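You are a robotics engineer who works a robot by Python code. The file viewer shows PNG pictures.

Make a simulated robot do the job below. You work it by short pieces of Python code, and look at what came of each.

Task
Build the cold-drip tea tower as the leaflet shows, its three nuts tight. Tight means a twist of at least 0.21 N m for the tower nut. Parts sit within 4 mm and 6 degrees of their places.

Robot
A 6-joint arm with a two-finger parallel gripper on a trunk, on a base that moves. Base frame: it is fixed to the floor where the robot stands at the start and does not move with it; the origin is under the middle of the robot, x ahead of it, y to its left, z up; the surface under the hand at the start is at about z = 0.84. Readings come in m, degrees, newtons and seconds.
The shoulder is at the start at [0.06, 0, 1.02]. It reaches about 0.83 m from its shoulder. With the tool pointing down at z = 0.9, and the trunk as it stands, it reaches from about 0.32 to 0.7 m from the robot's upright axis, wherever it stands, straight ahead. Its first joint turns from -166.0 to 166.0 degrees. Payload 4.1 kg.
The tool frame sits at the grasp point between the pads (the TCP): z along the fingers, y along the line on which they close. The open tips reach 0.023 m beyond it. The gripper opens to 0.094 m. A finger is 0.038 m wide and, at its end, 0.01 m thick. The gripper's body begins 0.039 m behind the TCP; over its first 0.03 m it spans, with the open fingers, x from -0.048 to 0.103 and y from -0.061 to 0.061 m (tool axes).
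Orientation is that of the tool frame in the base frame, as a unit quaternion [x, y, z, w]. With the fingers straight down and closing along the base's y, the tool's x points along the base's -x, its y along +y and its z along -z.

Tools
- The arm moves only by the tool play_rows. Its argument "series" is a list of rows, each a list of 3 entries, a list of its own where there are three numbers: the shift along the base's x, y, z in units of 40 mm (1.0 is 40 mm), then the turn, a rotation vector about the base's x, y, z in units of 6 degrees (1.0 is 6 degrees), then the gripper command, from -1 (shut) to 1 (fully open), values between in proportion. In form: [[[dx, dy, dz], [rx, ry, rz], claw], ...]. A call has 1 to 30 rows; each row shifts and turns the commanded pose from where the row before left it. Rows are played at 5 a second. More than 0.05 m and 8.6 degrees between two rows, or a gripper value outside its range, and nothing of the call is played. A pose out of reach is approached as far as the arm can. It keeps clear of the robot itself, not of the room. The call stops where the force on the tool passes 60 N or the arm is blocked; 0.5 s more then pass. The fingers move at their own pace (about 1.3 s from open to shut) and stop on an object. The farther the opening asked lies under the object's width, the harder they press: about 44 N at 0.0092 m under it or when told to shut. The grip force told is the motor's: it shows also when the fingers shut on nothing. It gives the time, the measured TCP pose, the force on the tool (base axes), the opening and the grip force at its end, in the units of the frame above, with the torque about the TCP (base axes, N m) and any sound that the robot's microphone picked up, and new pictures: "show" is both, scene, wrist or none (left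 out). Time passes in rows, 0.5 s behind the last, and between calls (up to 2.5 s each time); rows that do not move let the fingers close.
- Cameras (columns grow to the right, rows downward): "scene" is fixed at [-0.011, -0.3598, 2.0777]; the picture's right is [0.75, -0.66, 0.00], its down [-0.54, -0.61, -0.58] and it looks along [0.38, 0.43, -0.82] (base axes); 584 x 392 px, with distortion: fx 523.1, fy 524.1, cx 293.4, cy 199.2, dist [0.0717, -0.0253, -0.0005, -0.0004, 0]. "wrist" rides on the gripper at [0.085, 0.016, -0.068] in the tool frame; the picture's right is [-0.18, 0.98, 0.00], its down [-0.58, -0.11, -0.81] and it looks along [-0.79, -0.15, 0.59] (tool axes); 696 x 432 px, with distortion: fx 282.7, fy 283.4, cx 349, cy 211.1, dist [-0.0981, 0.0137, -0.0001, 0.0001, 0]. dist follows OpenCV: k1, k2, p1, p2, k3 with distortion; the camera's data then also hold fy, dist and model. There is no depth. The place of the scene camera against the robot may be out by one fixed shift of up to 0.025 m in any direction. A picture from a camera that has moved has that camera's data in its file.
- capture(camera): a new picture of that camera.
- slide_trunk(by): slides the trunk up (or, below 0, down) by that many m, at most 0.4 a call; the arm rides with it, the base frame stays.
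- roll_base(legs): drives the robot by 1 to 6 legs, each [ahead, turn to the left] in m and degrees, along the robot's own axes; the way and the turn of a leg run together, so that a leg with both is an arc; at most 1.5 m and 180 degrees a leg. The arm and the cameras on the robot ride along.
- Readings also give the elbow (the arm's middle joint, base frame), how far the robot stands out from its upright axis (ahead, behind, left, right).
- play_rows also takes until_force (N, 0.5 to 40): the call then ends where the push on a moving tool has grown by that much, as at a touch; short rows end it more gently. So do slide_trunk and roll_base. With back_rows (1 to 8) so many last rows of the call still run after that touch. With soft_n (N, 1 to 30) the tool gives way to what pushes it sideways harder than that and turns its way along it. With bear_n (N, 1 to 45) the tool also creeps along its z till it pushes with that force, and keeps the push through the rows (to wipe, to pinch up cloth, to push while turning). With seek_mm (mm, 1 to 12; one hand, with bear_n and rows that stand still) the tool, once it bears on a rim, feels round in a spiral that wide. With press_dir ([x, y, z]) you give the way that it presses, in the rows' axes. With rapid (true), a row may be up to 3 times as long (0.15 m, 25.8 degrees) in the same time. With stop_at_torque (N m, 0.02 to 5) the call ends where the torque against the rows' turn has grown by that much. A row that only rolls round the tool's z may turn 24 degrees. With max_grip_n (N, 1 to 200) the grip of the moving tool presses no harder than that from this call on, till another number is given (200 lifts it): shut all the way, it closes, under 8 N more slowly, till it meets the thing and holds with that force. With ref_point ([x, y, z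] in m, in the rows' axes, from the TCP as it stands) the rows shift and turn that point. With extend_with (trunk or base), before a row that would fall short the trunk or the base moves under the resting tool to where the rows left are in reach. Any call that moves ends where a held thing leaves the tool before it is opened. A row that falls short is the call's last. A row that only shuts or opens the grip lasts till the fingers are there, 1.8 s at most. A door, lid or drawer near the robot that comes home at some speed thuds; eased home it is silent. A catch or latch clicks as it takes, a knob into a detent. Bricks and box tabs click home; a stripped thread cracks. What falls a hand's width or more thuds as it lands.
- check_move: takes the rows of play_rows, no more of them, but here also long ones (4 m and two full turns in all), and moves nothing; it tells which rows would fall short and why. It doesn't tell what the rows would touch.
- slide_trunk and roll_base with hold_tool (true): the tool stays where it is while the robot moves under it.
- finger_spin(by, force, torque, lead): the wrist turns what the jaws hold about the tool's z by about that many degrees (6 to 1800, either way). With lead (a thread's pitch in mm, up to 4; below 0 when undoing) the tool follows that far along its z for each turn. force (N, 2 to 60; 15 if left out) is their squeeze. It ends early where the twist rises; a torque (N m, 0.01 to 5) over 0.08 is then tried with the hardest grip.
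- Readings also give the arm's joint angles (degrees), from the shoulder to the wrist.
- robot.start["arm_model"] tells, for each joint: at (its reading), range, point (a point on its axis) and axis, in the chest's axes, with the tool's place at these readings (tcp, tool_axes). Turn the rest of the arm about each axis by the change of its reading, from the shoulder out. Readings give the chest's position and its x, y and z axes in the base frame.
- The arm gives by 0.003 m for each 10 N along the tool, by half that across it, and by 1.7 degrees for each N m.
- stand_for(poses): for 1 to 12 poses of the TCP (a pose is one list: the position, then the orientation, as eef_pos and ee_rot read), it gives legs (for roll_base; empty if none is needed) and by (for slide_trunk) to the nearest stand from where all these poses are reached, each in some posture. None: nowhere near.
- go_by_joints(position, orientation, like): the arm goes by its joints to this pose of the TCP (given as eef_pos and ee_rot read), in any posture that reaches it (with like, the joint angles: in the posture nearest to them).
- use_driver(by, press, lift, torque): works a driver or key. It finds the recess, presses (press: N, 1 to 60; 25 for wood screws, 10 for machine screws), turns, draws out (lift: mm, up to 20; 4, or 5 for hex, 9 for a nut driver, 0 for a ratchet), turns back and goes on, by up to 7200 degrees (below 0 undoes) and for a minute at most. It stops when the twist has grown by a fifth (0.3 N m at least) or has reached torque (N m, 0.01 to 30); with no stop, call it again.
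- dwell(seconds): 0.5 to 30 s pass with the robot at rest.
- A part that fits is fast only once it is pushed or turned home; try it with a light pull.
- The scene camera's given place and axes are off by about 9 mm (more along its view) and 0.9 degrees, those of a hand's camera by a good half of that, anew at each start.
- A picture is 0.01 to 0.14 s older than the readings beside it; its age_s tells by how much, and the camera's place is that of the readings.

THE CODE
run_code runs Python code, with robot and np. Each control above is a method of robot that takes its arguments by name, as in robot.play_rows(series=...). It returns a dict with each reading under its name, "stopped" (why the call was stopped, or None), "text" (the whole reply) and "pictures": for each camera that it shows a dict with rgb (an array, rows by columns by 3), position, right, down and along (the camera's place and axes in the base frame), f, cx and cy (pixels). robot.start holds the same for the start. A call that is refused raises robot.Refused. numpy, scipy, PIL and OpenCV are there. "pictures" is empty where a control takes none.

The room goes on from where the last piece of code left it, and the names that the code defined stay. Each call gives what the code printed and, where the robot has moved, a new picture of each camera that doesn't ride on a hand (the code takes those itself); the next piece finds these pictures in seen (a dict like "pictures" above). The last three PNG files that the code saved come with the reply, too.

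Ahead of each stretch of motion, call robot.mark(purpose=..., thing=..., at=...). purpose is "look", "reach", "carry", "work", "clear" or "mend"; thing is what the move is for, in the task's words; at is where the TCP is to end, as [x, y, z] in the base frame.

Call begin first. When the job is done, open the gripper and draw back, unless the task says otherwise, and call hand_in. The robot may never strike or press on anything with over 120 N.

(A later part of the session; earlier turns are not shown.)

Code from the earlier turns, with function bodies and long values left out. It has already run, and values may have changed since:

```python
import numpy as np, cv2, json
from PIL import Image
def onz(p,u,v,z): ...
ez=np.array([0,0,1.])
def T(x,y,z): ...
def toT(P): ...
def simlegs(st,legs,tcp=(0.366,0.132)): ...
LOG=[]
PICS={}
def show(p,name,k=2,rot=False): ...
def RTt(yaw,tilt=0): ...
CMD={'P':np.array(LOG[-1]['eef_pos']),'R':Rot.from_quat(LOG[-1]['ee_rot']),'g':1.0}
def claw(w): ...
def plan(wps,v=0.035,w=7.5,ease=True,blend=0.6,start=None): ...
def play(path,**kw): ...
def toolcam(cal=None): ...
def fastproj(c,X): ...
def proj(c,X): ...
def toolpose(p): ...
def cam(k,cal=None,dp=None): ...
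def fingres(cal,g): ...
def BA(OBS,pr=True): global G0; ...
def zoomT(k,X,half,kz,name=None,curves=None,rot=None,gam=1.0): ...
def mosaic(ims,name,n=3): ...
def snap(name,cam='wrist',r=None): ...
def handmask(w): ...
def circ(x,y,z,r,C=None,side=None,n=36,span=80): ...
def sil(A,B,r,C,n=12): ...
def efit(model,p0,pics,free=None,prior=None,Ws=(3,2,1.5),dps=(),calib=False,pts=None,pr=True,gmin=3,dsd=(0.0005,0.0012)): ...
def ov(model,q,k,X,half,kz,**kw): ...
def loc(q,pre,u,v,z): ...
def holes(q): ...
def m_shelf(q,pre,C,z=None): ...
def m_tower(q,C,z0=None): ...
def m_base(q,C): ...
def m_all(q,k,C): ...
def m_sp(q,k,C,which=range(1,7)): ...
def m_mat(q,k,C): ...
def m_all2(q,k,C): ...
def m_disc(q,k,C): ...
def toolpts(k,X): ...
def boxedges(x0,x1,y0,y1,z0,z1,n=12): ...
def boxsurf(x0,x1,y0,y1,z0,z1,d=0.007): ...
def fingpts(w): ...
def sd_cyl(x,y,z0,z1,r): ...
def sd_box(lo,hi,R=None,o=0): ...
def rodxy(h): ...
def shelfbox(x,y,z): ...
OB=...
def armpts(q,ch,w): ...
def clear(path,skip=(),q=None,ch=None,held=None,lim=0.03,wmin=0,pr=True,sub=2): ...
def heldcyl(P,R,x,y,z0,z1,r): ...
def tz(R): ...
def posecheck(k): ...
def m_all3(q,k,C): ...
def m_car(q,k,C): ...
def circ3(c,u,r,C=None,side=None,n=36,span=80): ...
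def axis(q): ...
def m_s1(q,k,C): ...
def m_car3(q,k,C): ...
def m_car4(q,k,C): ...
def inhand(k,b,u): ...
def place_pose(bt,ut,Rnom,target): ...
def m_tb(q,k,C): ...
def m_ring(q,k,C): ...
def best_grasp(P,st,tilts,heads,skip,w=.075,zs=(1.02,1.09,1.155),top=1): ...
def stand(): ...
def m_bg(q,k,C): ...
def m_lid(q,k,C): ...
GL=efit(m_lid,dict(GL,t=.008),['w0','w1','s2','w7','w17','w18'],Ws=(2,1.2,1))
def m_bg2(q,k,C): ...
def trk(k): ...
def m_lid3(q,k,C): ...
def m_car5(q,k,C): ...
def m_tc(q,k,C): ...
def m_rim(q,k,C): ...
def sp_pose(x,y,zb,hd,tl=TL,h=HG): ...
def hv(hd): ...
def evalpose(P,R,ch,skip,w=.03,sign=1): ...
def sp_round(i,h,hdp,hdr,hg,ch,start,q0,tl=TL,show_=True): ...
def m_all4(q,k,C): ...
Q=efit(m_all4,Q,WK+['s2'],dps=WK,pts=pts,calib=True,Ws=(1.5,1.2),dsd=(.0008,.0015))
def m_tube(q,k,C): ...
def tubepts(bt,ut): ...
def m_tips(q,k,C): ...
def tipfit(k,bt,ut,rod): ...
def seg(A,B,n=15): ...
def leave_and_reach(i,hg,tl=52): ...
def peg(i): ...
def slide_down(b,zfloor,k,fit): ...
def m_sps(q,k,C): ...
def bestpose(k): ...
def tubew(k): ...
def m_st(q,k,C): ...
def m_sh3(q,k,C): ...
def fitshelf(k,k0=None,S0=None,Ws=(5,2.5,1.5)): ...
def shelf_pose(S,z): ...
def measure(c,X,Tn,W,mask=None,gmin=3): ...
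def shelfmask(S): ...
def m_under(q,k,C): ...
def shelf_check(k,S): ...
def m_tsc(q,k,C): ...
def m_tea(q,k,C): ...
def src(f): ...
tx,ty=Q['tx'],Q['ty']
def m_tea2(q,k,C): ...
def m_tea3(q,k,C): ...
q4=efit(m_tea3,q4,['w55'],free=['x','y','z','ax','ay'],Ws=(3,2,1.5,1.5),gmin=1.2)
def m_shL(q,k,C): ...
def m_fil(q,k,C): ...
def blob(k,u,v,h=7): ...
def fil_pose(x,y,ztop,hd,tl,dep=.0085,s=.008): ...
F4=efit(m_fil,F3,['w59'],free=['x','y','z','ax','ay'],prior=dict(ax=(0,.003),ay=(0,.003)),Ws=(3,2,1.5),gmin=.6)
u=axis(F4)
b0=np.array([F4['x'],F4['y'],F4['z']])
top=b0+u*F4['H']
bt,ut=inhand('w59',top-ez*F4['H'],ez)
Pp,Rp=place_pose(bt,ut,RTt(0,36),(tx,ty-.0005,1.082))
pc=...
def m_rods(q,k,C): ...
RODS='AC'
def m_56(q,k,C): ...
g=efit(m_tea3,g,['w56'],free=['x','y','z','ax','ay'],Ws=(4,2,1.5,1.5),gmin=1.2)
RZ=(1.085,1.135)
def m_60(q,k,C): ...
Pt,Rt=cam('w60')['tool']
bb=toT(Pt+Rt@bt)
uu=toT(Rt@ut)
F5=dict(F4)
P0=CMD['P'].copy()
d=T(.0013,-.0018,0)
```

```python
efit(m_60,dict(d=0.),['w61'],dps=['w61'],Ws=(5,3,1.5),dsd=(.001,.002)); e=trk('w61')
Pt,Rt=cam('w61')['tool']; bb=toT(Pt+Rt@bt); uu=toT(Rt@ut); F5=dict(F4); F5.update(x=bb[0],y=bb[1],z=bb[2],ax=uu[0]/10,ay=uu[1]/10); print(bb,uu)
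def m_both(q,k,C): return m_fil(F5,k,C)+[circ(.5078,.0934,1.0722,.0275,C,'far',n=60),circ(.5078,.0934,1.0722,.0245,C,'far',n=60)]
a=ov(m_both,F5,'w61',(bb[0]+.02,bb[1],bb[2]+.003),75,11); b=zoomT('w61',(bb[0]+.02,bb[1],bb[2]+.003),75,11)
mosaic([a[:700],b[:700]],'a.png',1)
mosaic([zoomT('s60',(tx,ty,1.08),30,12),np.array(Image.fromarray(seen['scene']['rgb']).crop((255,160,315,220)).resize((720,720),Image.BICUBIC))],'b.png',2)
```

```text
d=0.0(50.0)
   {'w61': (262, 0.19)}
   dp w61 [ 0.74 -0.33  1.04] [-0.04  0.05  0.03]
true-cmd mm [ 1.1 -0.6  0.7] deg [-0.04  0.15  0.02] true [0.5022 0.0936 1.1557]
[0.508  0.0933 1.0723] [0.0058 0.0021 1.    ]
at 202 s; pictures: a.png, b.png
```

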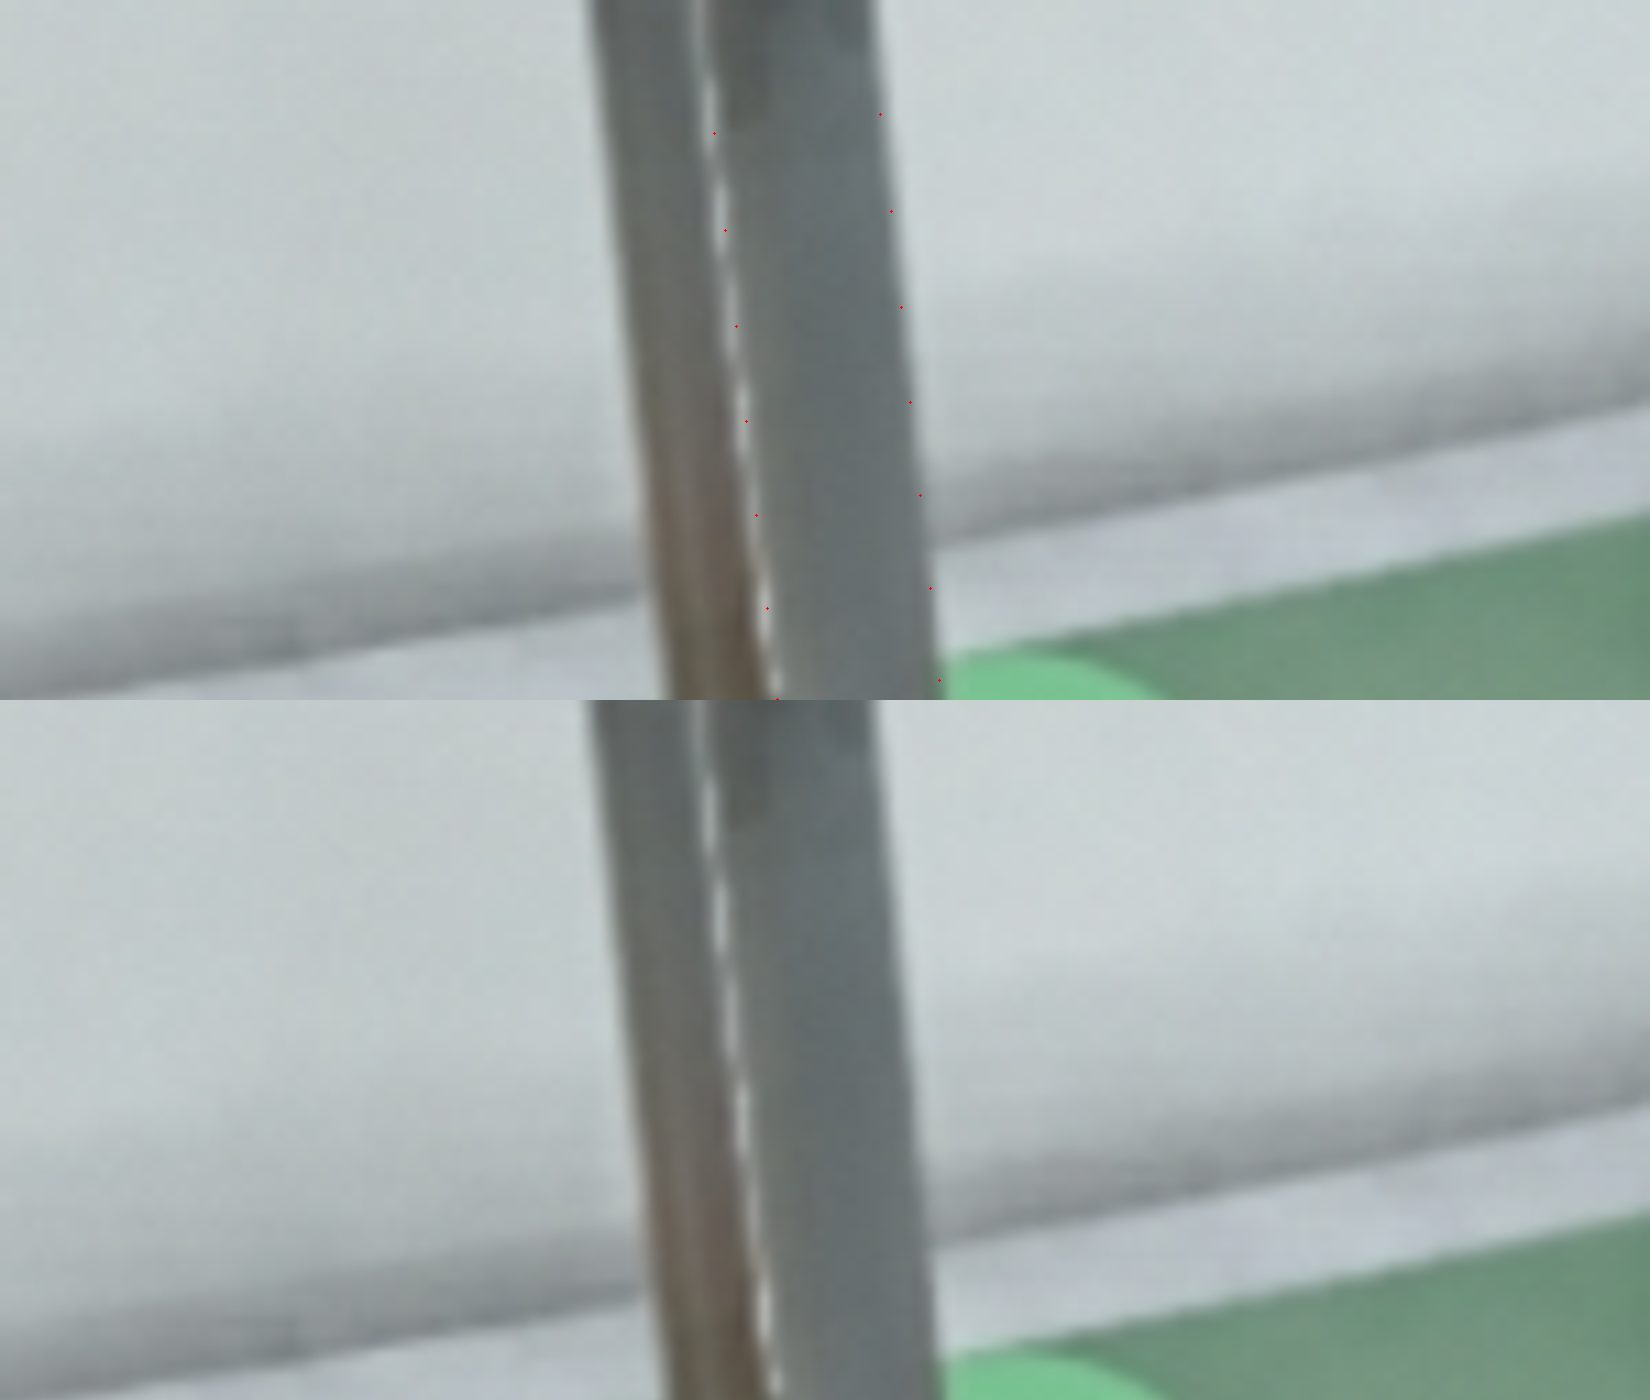

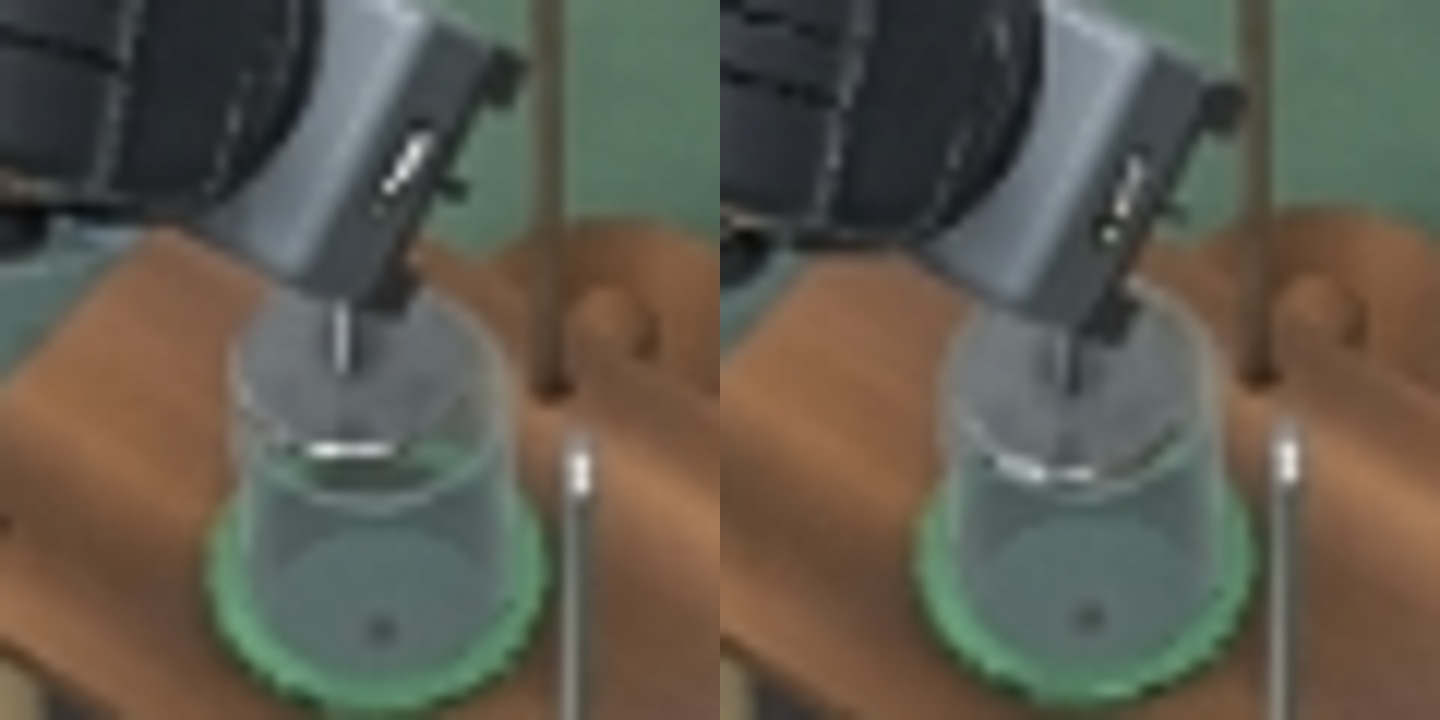

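```python
a=ov(m_both,F5,'w61',(bb[0]+.02,bb[1],bb[2]+.003),75,11); b=zoomT('w61',(bb[0]+.02,bb[1],bb[2]+.003),75,11)
mosaic([a[650:1200],b[650:1200]],'a.png',1)
def m_d(q,k,C): return [circ(q['x'],q['y'],q['z']+.003,q['rd'],C,'far',n=80,span=75)]
def m_r(q,k,C): return [circ(q['x'],q['y'],1.0722,.0275,C,'far',n=80,span=75)]
d=efit(m_d,dict(x=bb[0],y=bb[1],z=bb[2],rd=.022),['w61'],free=['x','y','rd'],Ws=(3,2,1.5),gmin=1)
g=efit(m_r,dict(x=.5078,y=.0934),['w61'],Ws=(2,1.5),gmin=1)
```

```text
x=505.1(0.2) y=93.8(0.1) rd=24.0(0.1)
   {'w61': (36, 0.09)}
x=509.0(0.1) y=93.3(0.1)
   {'w61': (35, 0.16)}
at 202 s; pictures: a.png
```

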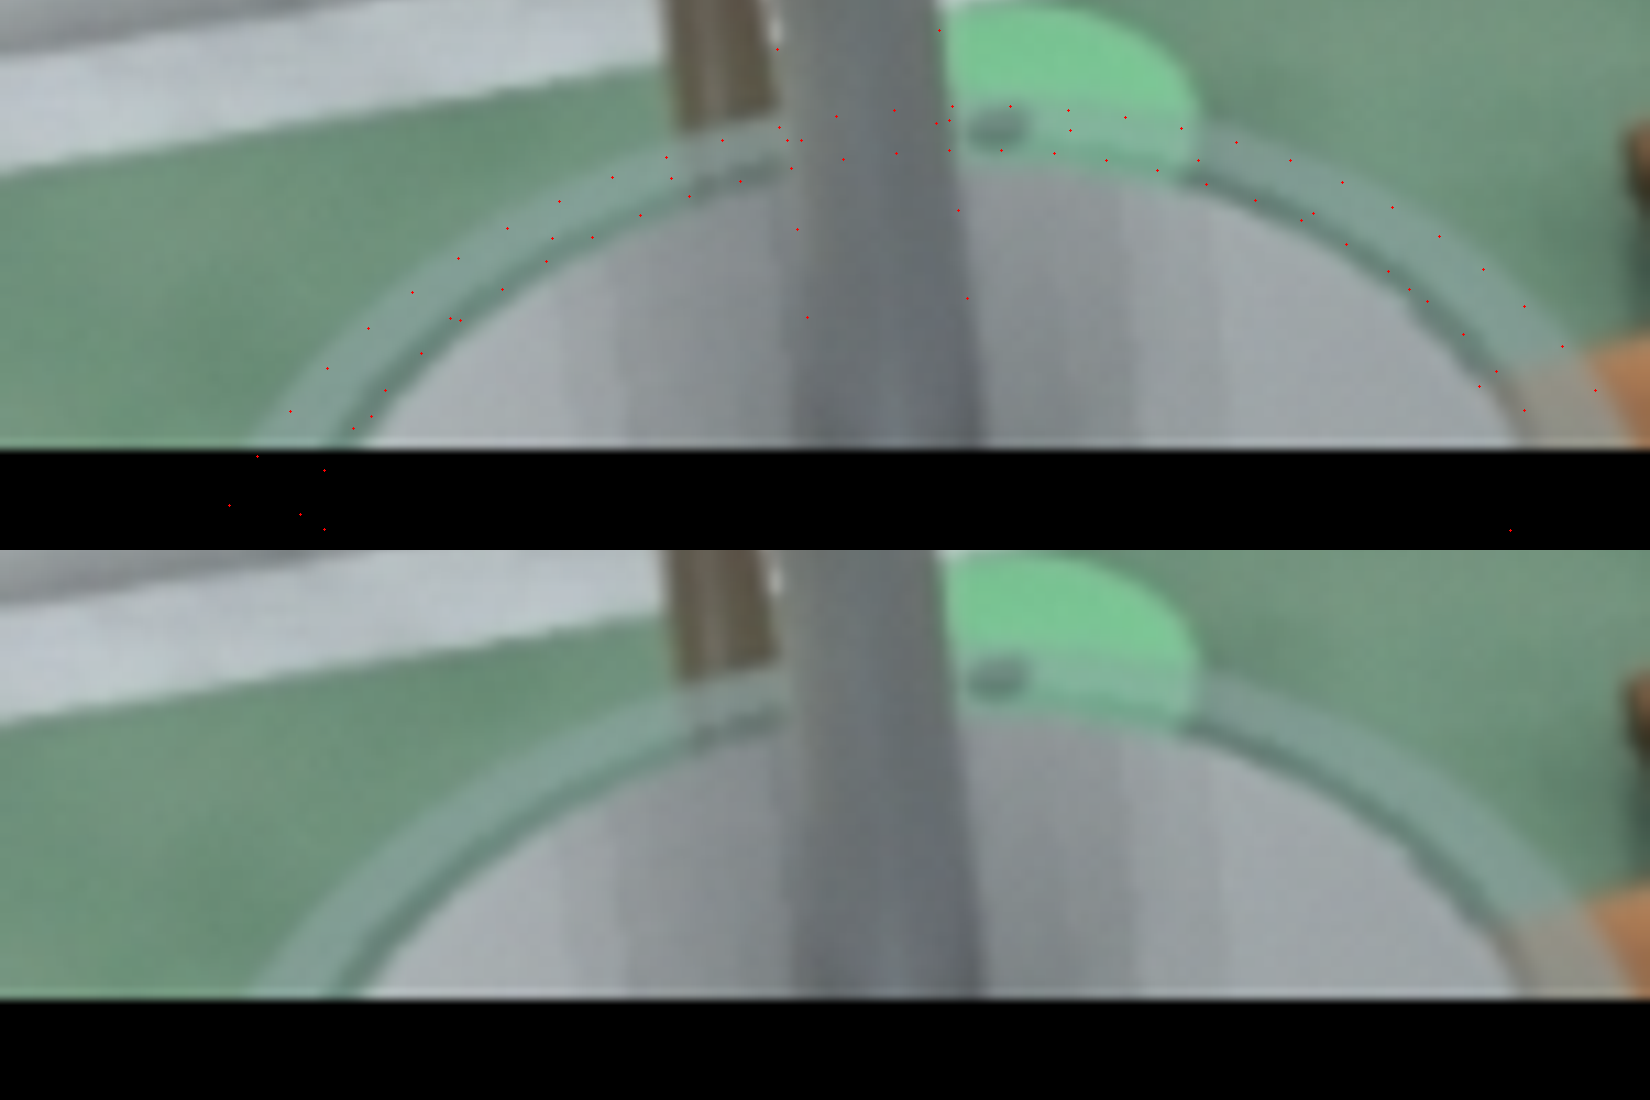

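```python
P0=CMD['P'].copy(); d=T(.0032,-.0005,0)
r=play([(P0+d*.5+[0,0,.0015],CMD['R'],-1.),(P0+d+[0,0,.0015],CMD['R'],-1.)])
snap('w62'); efit(m_60,dict(d=0.),['w62'],dps=['w62'],Ws=(5,3,1.5),dsd=(.001,.002)); e=trk('w62')
Pt,Rt=cam('w62')['tool']; bb=toT(Pt+Rt@bt); print(bb)
d=efit(m_d,dict(x=bb[0]-.003,y=bb[1],z=bb[2],rd=.024),['w62'],free=['x','y','rd'],Ws=(3,2,1.5),gmin=1)
g=efit(m_r,dict(x=.509,y=.0934),['w62'],Ws=(2,1.5),gmin=1)
b=zoomT('w62',(bb[0]+.02,bb[1],bb[2]+.003),75,11); mosaic([b[650:1200]],'a.png',1)
```

```text
t 203.1 stop: None | P [0.505  0.0931 1.1565] z [ 0.5792  0.0018 -0.8152] x [-0.8152 -0.0071 -0.5792] | F [-0.2  0.3 -0.9] M [-0.01  0.02  0.05] | w 0.0127 g 26.4 | q [44.5, 8.9, 0.0, 113.6, 40.9, 38.1, -73.1]
    {"joints allow a turn about the tool's z of": [240.0, -100.0]}
    err mm [ 0.7 -0.5  0. ] deg [ 0.11 -0.01  0.03]
d=0.0(50.0)
   {'w62': (263, 0.23)}
   dp w62 [-0.12  0.73  1.05] [-0.09  0.11  0.05]
true-cmd mm [ 0.7 -0.1  0.8] deg [0.03 0.09 0.11] true [0.505  0.0936 1.1573]
[0.5108 0.0934 1.0738]
x=504.0(0.3) y=93.6(0.1) rd=25.9(0.3)
   {'w62': (32, 0.42)}
x=508.6(0.1) y=93.1(0.1)
   {'w62': (33, 0.41)}
at 203 s; pictures: scene, a.png
```

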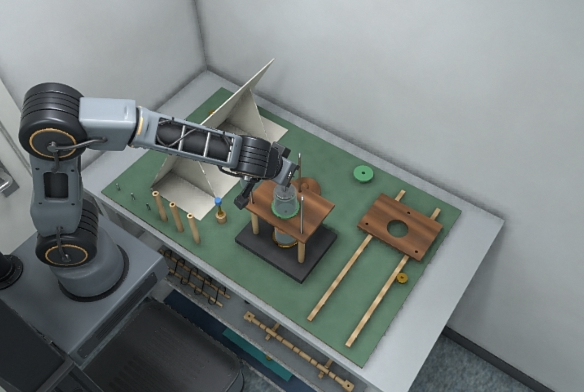

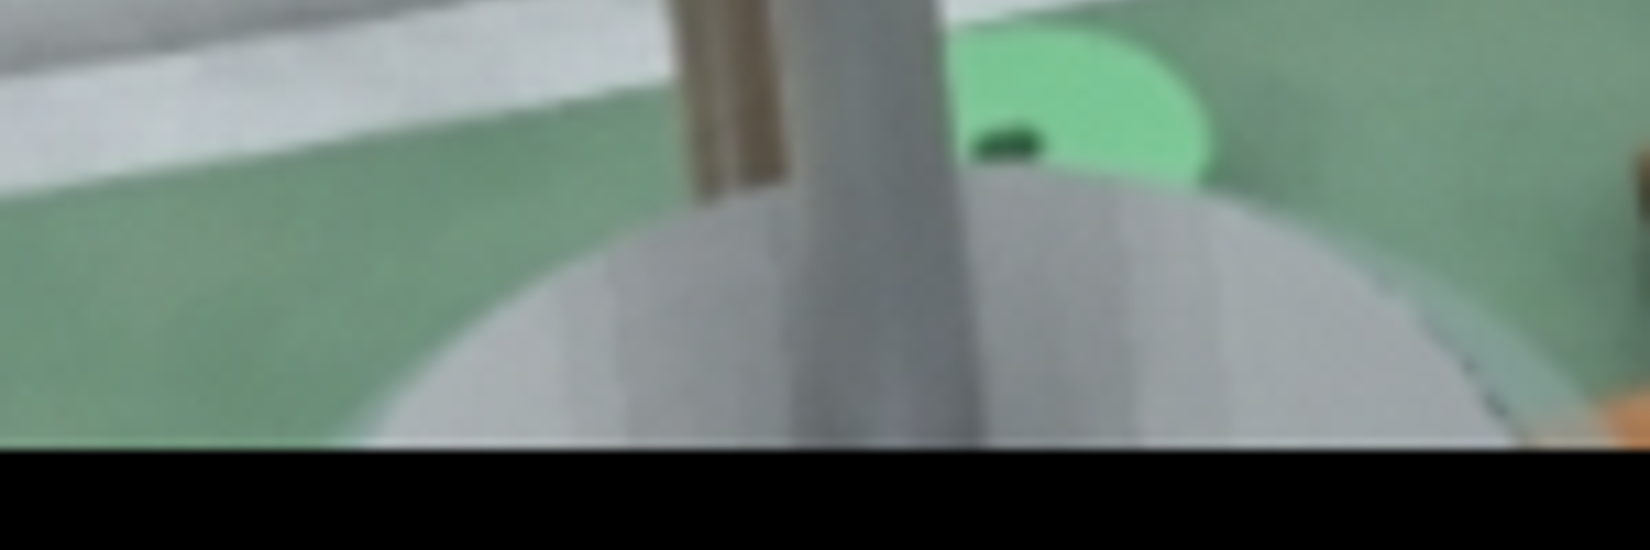

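```python
P0=CMD['P'].copy(); d=T(0,-.0004,0)
r=play(plan([(P0+d+[0,0,-.003],None,None),(P0+d+[0,0,-.076],None,None)],v=.005,ease=False,blend=0),until_force=2.5)
snap('w63'); show(PICS['w63'],'a.png',2,True); print(toT(CMD['P']-P0))
```

```text
t 206.9 stop: stopped in row 16: the force on the tool changed by as much as was asked; the commanded pose now lies on the row's line, as far along as the tool got | P [0.5061 0.0935 1.0832] z [ 0.577  -0.0042 -0.8167] x [-0.8167 -0.0005 -0.577 ] | F [ 0.2 -0.5  1.4] M [ 0.06  0.03 -0.03] | w 0.0127 g 26.0 | q [44.4, 16.2, 0.0, 118.2, 54.0, 29.6, -88.4]
    {"joints allow a turn about the tool's z of": [260.0, -80.0], 'stopped in row 16': "the force on the tool changed by as much as was asked; the commanded pose now lies on the row's line, as far along as the tool got"}
    err mm [0. 0. 0.] deg [0. 0. 0.]
[ 0.0018 -0.0002 -0.0733]
at 207 s; pictures: scene, a.png
```

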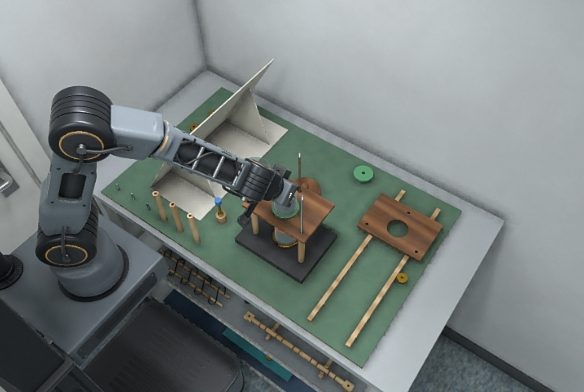

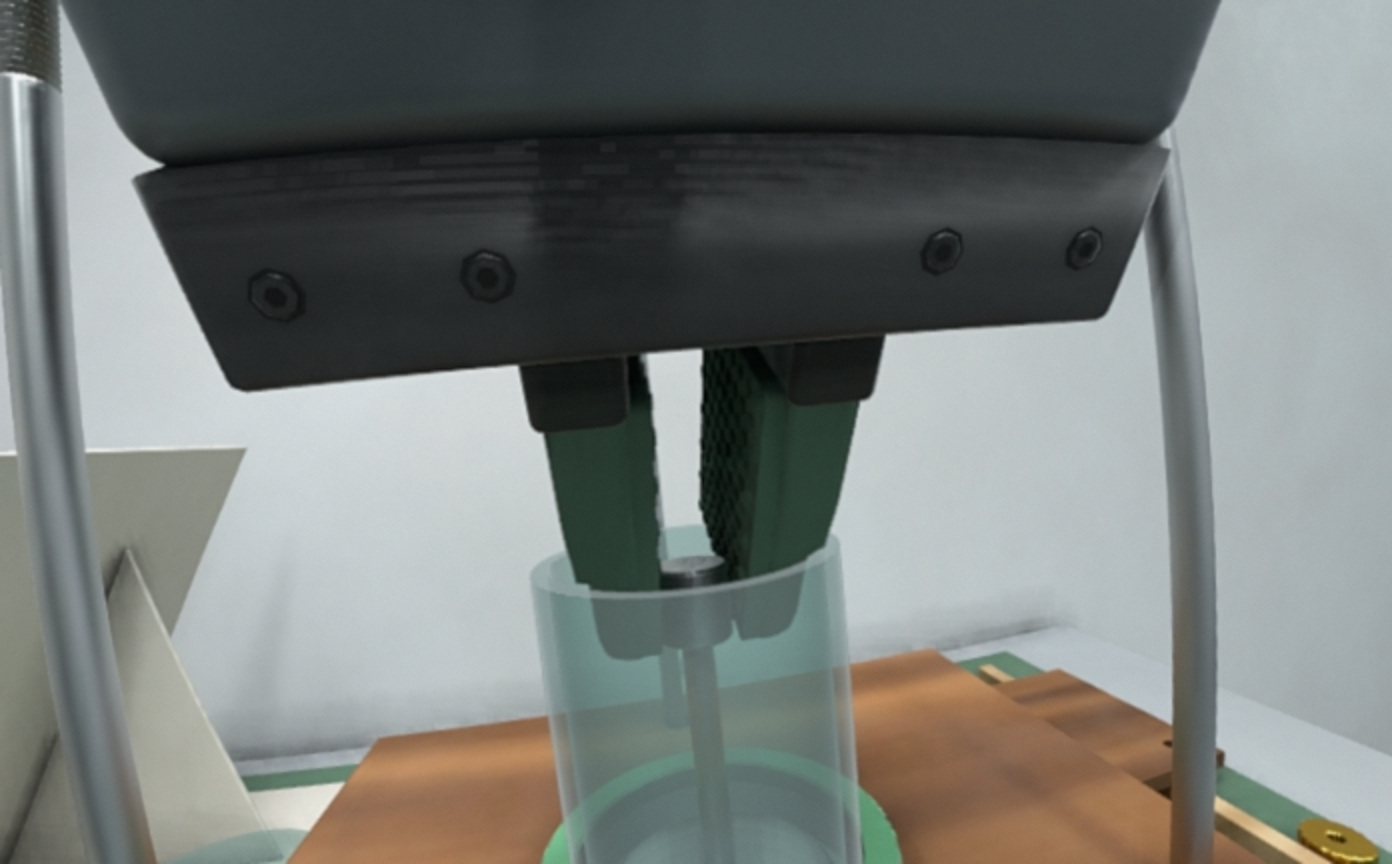

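```python
robot.mark(purpose='clear',thing='filter',at=(CMD['P']+[0,0,.12]).tolist())
P0=CMD['P'].copy()+T(-.0008,0,.0018)
r=play([(P0,CMD['R'],-1.),(P0,CMD['R'],claw(.018)),(P0,CMD['R'],claw(.018))])
snap('w64'); snap('s64','scene'); show(PICS['w64'],'a.png',2,True); zoomT('s64',(tx,ty,1.04),30,12,name='b.png');
```

```text
t 207.8 stop: None | P [0.5043 0.0938 1.0857] z [ 0.5768 -0.0061 -0.8168] x [-0.8169 -0.0011 -0.5768] | F [ 0.6 -0.6  1.8] M [-0.   -0.02 -0.02] | w 0.0177 g 0.0 | q [44.5, 15.9, 0.0, 118.2, 53.5, 29.8, -87.9]
    {'mean force': [0.35, -0.13, 0.62], "joints allow a turn about the tool's z of": [260.0, -80.0]}
    err mm [-1.   0.3  0.7] deg [-0.11  0.01 -0.03]
at 208 s; pictures: scene, a.png, b.png
```

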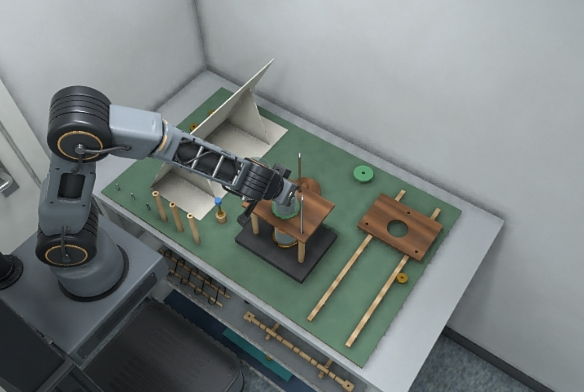

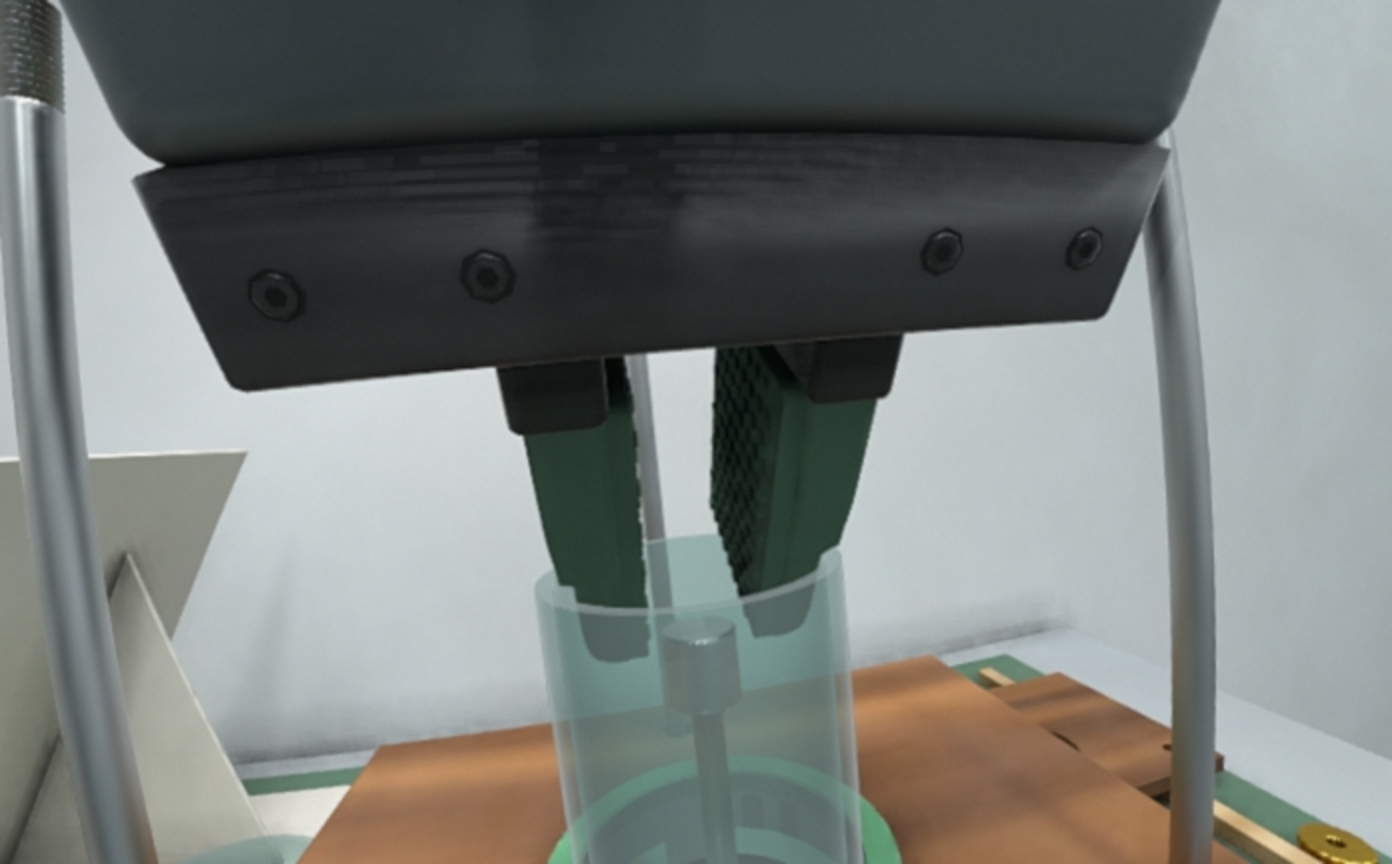

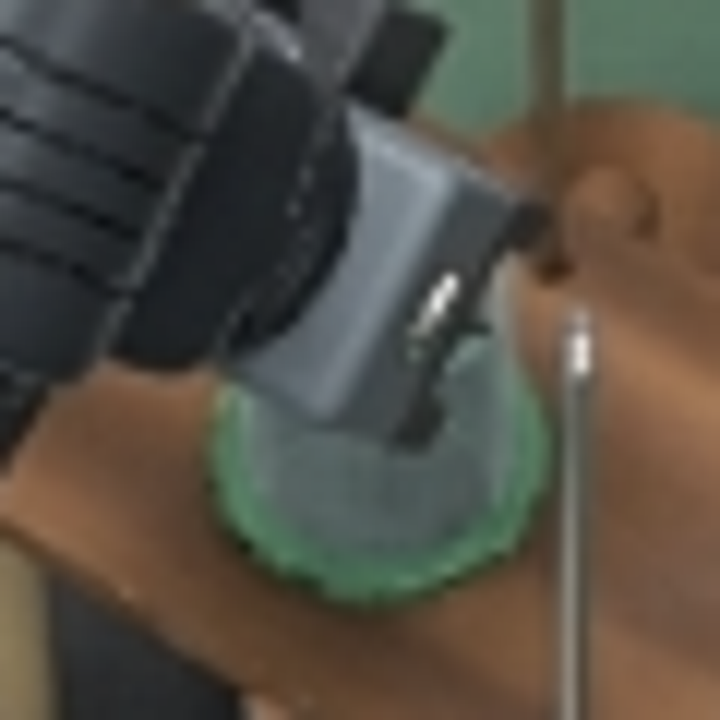

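```python
last=None
for l in LOG:
    s=l.get('robot x, y, heading')
    if s is not None:
        t=toT([s[0],s[1],0]); cur=(round(t[0],3),round(t[1],3),round(s[2]-13.3,1))
        if last is None or np.hypot(cur[0]-last[0],cur[1]-last[1])>.01 or abs(cur[2]-last[2])>1: print(l['t'],cur,toT(l['eef_pos']),l['stopped'],l['chest position'][2]); last=cur
print(LOG[-1]['stands out'],LOG[-1]['trunk travel left (down, up)'])
def glpose(hd,tl): 
    R=RTt(hd,tl); return T(GL['x'],GL['y'],.8835)+hv(hd)*.003,R
OB.pop('filter',None)
for st in [(.065,-.14,0),(.065,-.10,0),(.065,-.05,0),(.065,0,0),(.065,.05,0)]:
  for cz in (1.149,1.08):
    ch=(T(st[0],st[1],cz),13.3+st[2]); sh=toT(ch[0])+[.06,0,0]; bear=np.degrees(np.arctan2(GL['y']-sh[1],GL['x']-sh[0]))
    print(st,cz,'bear',round(bear))
    for tl in (18,22,26): print('   GL',tl,evalpose(*glpose(bear,tl),ch,['gl'],w=.075,sign=0))
    print('   sh2',evalpose(T(.7006,-.1378,.877),RTt(0,0),ch,['sh2'],sign=0),' nut3',evalpose(T(.582,-.217,.875),RTt(0,0),ch,[],sign=0),' sp4',evalpose(T(.3706,.4098,.975),RTt(0,0),ch,['sp4'],sign=0))
```

```text
0.0 (np.float64(-0.002), np.float64(0.004), -13.2) [0.3867 0.0445 1.105 ] None 1.0197
7.8 (np.float64(-0.273), np.float64(0.116), 53.9) [-0.1676  0.4937  1.2334] None 1.1501
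11.2 (np.float64(0.013), np.float64(0.266), -0.4) [0.3772 0.3939 1.2345] None 1.1495
53.1 (np.float64(0.068), np.float64(0.364), 0.3) [0.4979 0.194  1.215 ] None 1.1494
71.5 (np.float64(-0.067), np.float64(0.36), 0.1) [0.3611 0.0951 1.036 ] None 1.1506
131.1 (np.float64(0.065), np.float64(0.362), 0.2) [0.5576 0.097  1.2953] None 0.9304
[0.468, 0.262, 0.298, 0.32] [-0.579, 0.011]
(0.065, -0.14, 0) 1.149 bear 14
   GL 18 [-14, 92, 13, 0, 54, 0] e11 rodA14
   GL 22 [-14, 92, 13, 0, 52, 0] e4 rodA14
   GL 26 [-14, 85, 27, 0, 42, 0] e0 rodA14
   sh2 [0, 65, 66, 0, 49, 0] e0 mat68  nut3 [10, 50, 100, 0, 30, -10] e0 sh254  sp4 [-66, 59, 58, 0, 62, 66] e0 leaf4
(0.065, -0.14, 0) 1.08 bear 14
   GL 18 [-14, 86, 13, 0, 61, 0] e7 rodA14
   GL 22 [-14, 82, 21, 0, 55, 0] e0 rodA14
   GL 26 [-14, 75, 35, 0, 44, 0] e0 rodA14
   sh2 [0, 57, 69, 0, 54, 0] e0 mat68  nut3 [10, 40, 102, 0, 38, -10] e0 sh254  sp4 [-66, 54, 56, 0, 70, 66] e0 leaf4
(0.065, -0.1, 0) 1.149 bear 11
   GL 18 [-11, 92, 13, 0, 56, 0] e5 rodA-5
   GL 22 [-11, 86, 24, 0, 47, 0] e0 rodA-5
   GL 26 [-11, 81, 36, 0, 37, 0] e0 rodA-4
   sh2 [4, 65, 66, 0, 49, -4] e0 mat68  nut3 [14, 51, 98, 0, 32, -14] e0 sh254  sp4 [-64, 52, 73, 0, 55, 64] e0 leaf4
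(0.065, -0.1, 0) 1.08 bear 11
   GL 18 [-11, 86, 13, 0, 63, 0] e1 rodA-5
   GL 22 [-11, 76, 33, 0, 49, 0] e0 rodA-5
   GL 26 [-11, 71, 42, 0, 40, 0] e0 rodA-5
   sh2 [4, 57, 69, 0, 55, -4] e0 mat68  nut3 [14, 41, 100, 0, 39, -14] e0 sh254  sp4 [-64, 46, 71, 0, 63, 64] e0 leaf4
(0.065, -0.05, 0) 1.149 bear 7
   GL 18 [-7, 90, 17, 0, 55, 0] e0 rodA-29
   GL 22 [-7, 81, 34, 0, 42, 0] e0 rodA-23
   GL 26 [-7, 78, 42, 0, 34, 0] e0 rodA-15
   sh2 [9, 66, 64, 0, 50, -9] e0 mat68  nut3 [20, 52, 94, 0, 34, -20] e0 sh254  sp4 [-62, 44, 87, 0, 49, 62] e0 leaf4
(0.065, -0.05, 0) 1.08 bear 7
   GL 18 [-7, 77, 30, 0, 55, 0] e0 rodA-29
   GL 22 [-7, 72, 40, 0, 46, 0] e0 rodA-27
   GL 26 [-7, 69, 47, 0, 38, 0] e0 rodA-24
   sh2 [9, 58, 66, 0, 56, -9] e0 rodA64  nut3 [20, 43, 96, 0, 41, -20] e0 sh254  sp4 [-62, 38, 85, 0, 57, 62] e0 leaf4
(0.065, 0, 0) 1.149 bear 3
   GL 18 [-3, 85, 27, 0, 50, 0] e0 rodA-43
   GL 22 [-3, 79, 38, 0, 41, 0] e0 rodA-28
   GL 26 [-3, 76, 45, 0, 32, 0] e0 rodA-17
   sh2 [13, 68, 60, 0, 52, -13] e0 rodA51  nut3 [25, 55, 89, 0, 37, -25] e0 sh254  sp4 [-59, 38, 99, 0, 43, 59] e0 leaf4
(0.065, 0, 0) 1.08 bear 3
   GL 18 [-3, 75, 34, 0, 53, 0] e0 rodA-53
   GL 22 [-3, 71, 43, 0, 44, 0] e0 rodA-36
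   GL 26 [-3, 68, 50, 0, 37, 0] e0 rodA-30
   sh2 [13, 60, 63, 0, 57, -13] e0 rodA41  nut3 [25, 46, 91, 0, 43, -25] e0 sh254  sp4 [-59, 31, 97, 0, 52, 59] e0 leaf4
(0.065, 0.05, 0) 1.149 bear -1
   GL 18 [1, 84, 28, 0, 50, 0] e0 rodA-29
   GL 22 [1, 79, 39, 0, 40, 0] e0 rodA-25
   GL 26 [1, 76, 46, 0, 32, 0] e0 rodA-13
   sh2 [18, 71, 53, 0, 55, -18] e0 rodA27  nut3 [30, 58, 82, 0, 40, -30] e0 sh254  sp4 [-56, 32, 109, 0, 38, 56] e0 leaf4
(0.065, 0.05, 0) 1.08 bear -1
   GL 18 [1, 74, 35, 0, 53, 0] e0 rodA-31
   GL 22 [1, 70, 44, 0, 44, 0] e0 rodA-25
   GL 26 [1, 67, 50, 0, 36, 0] e0 rodA-20
   sh2 [18, 63, 57, 0, 60, -18] e0 rodA18  nut3 [30, 49, 84, 0, 47, -30] e0 sh254  sp4 [-56, 24, 108, 0, 48, 56] e0 leaf4
at 208 s; pictures: none, as the robot has not moved
```

```python
def floorgrid(k,kz=2):
    c=cam(k); im=np.array(Image.fromarray(c['rgb']).resize((c['rgb'].shape[1]*kz,c['rgb'].shape[0]*kz),Image.BICUBIC))
    for y in (-.45,-.7,-1.0):
        X=np.array([T(x,y,0) for x in np.linspace(-.7,.35,60)]); ok=((X-c['position'])@c['along'])/np.linalg.norm(X-c['position'],axis=1)>.55
        for u,v in proj(c,X[ok])*kz if ok.any() else []: cv2.circle(im,(int(u),int(v)),2,{-.45:(255,0,0),-.7:(255,255,0),-1.0:(0,255,255)}[y],-1)
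    return im[::-1,::-1] if k[0]=='w' else im
mosaic([floorgrid('w4')],'a.png',1); mosaic([floorgrid('w5')],'b.png',1); mosaic([floorgrid('s64',3)],'c.png',1)
```

```text
at 208 s; pictures: a.png, b.png, c.png
```

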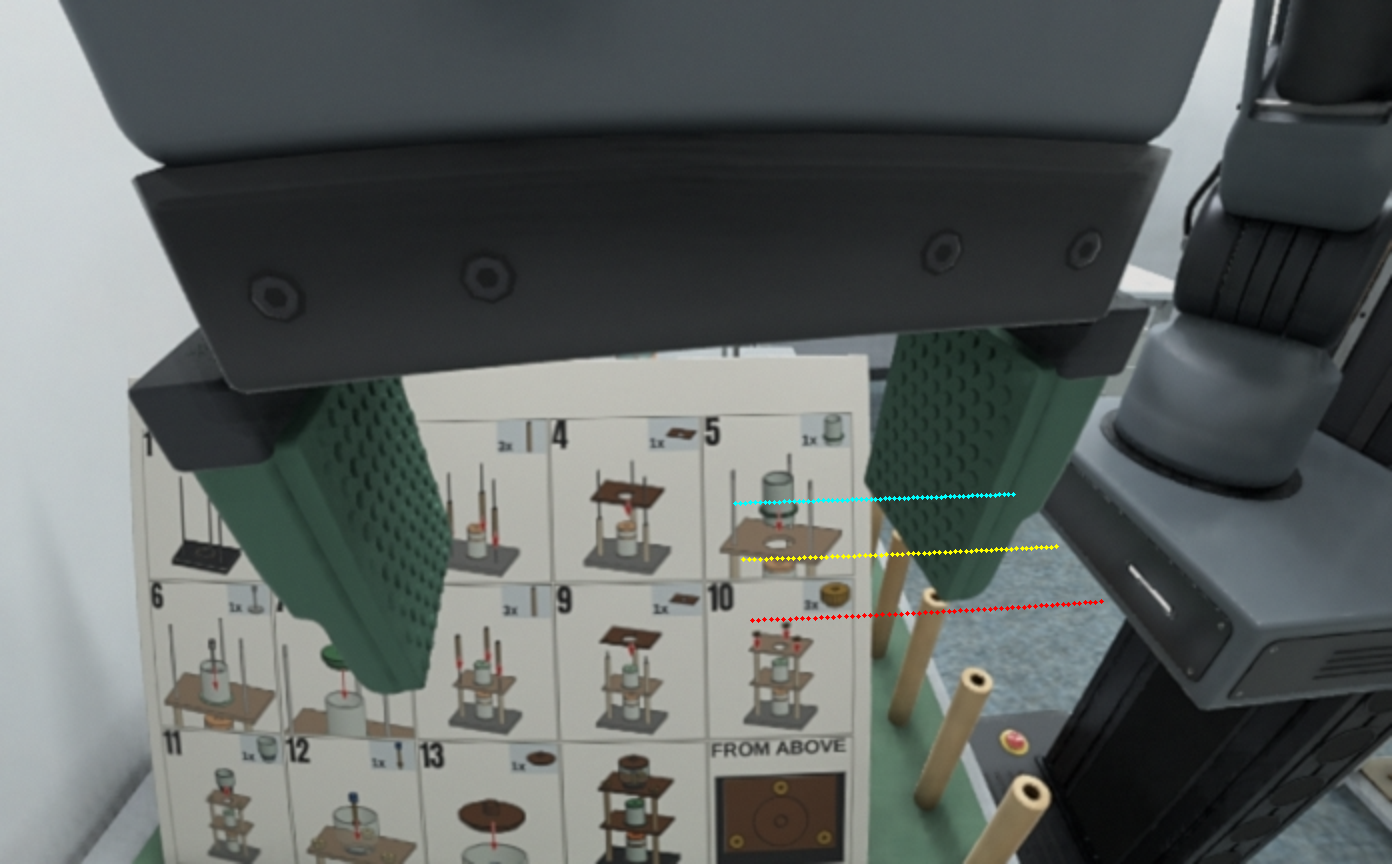

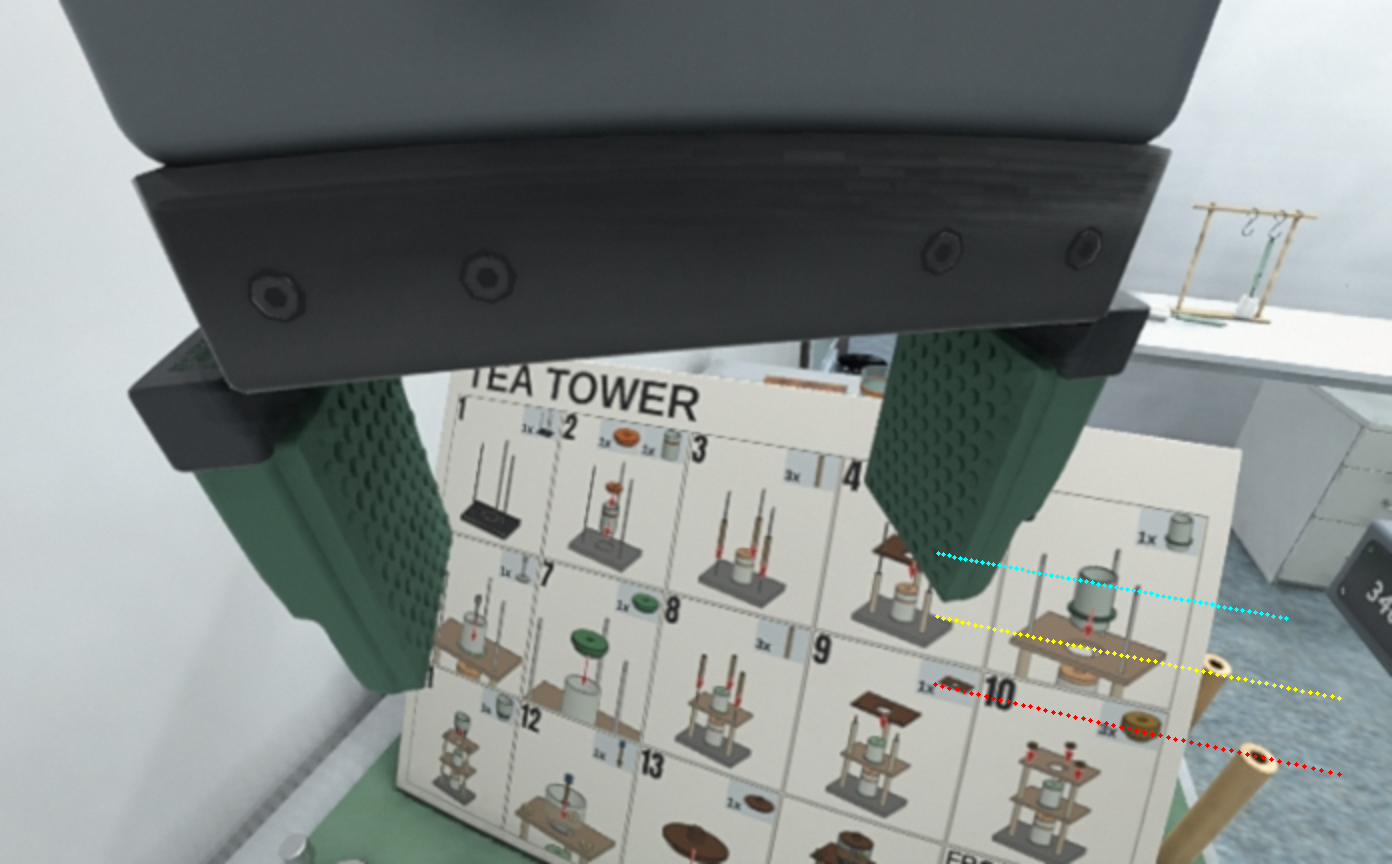

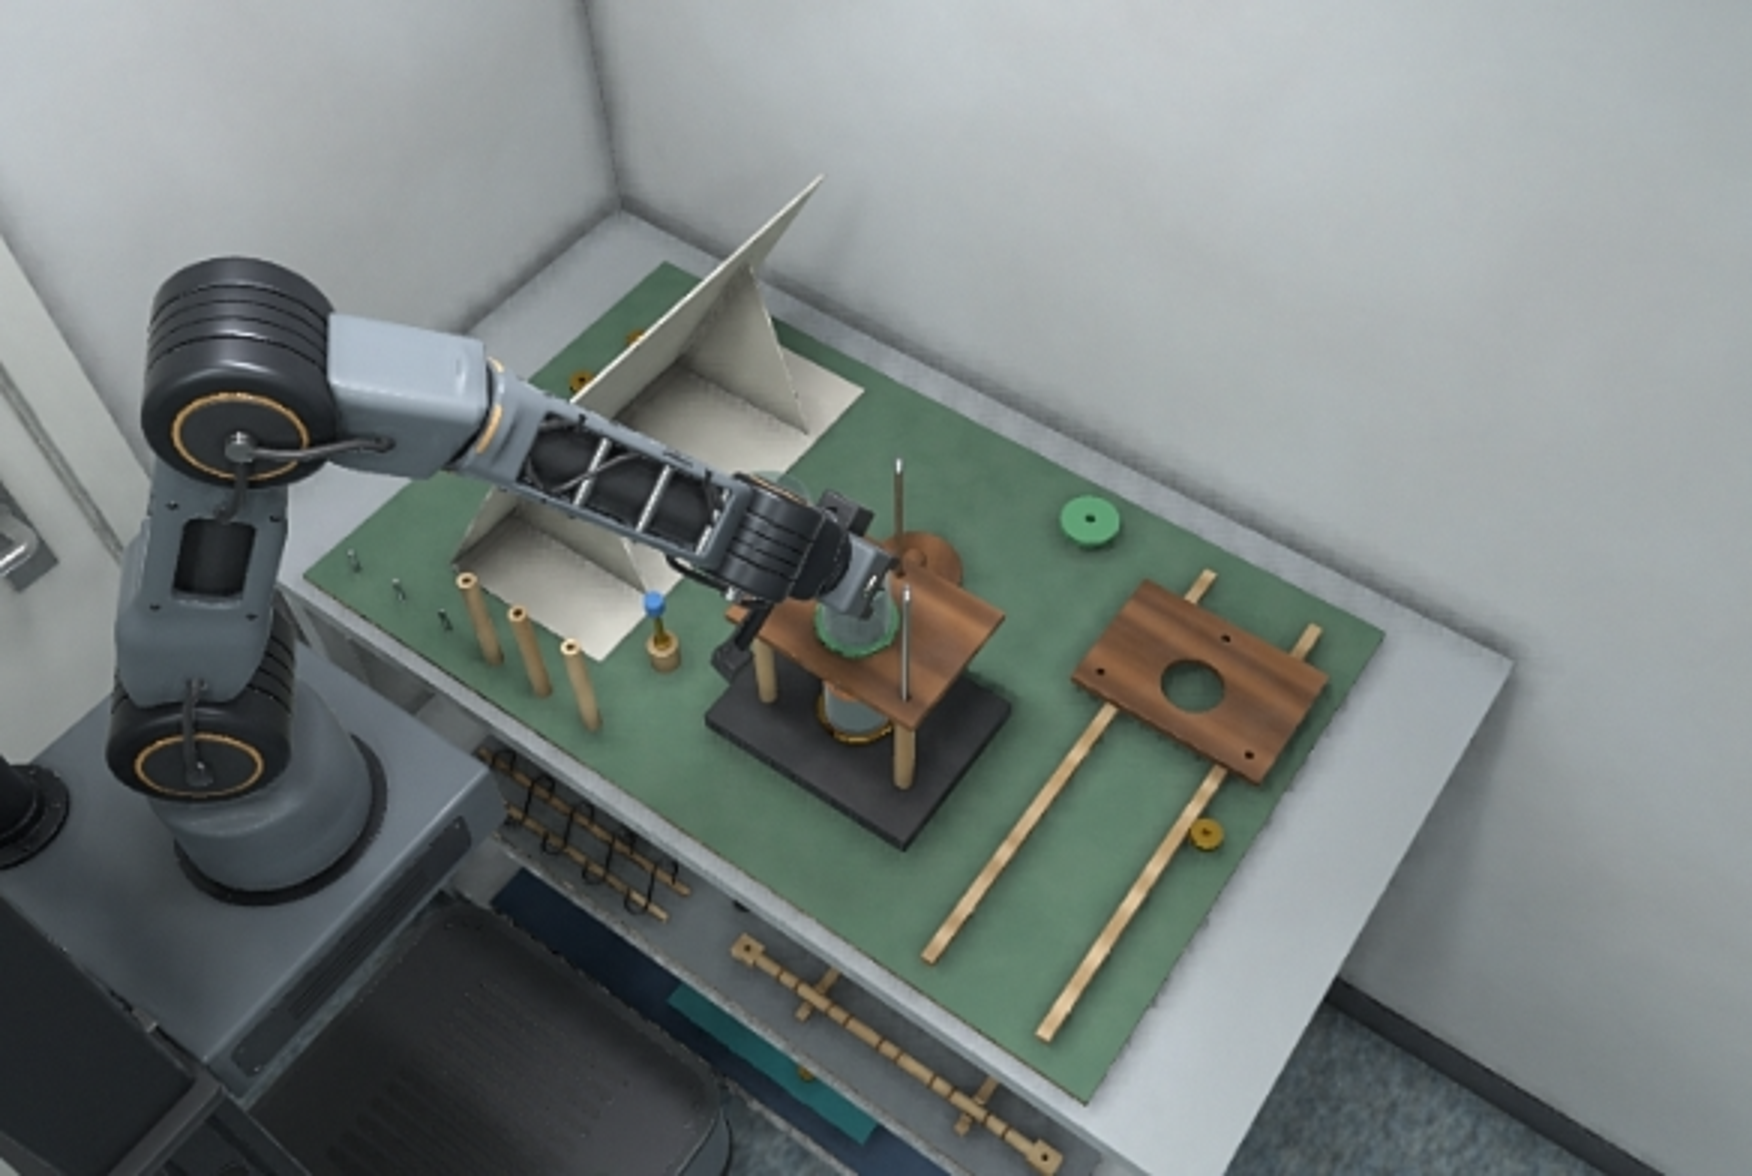

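```python
c=cam('w4'); print('thing behind',toT(onz(c,695-1370/2,431-810/2,0.05)))
st=stand(); legs=[[-.471,89.6],[-.219,0],[0,-90]]; print(simlegs(st,legs,(.41,-.2)))
P0=CMD['P'].copy()
p=plan([(P0+[0,0,.03],None,None),(P0+T(-.008,0,.10),None,claw(.04)),(T(.48,.14,1.245),RTt(-15,28),claw(.075))],v=.03)
qs,b=clear(p,skip=['tea'],lim=.04)
```

```text
thing behind [-0.8799  0.221   0.05  ]
([(np.float64(-0.235), np.float64(0.062), np.float64(90.0), np.float64(-0.035), np.float64(0.472)), (np.float64(-0.235), np.float64(-0.157), np.float64(90.0), np.float64(-0.035), np.float64(0.253)), (np.float64(-0.235), np.float64(-0.157), np.float64(-0.0), np.float64(0.174), np.float64(-0.357))], np.float64(0.3194284597959004), np.float64(0.685840590077175))
n 7 maxerr 0.0 qmin [ 37.  -5. 112.  13.  31. -84.] qmax [ 45.  14. 117.  50.  48. -28.] maxstep [ 3.  4.  2.  9.  4. 16.] end [ 37.  -5. 112.  13.  48. -28.]
   clear: rodA 22@1 hand, rodC 24@0 hand, rodB 34@0 finger
at 208 s; pictures: none, as the robot has not moved
```

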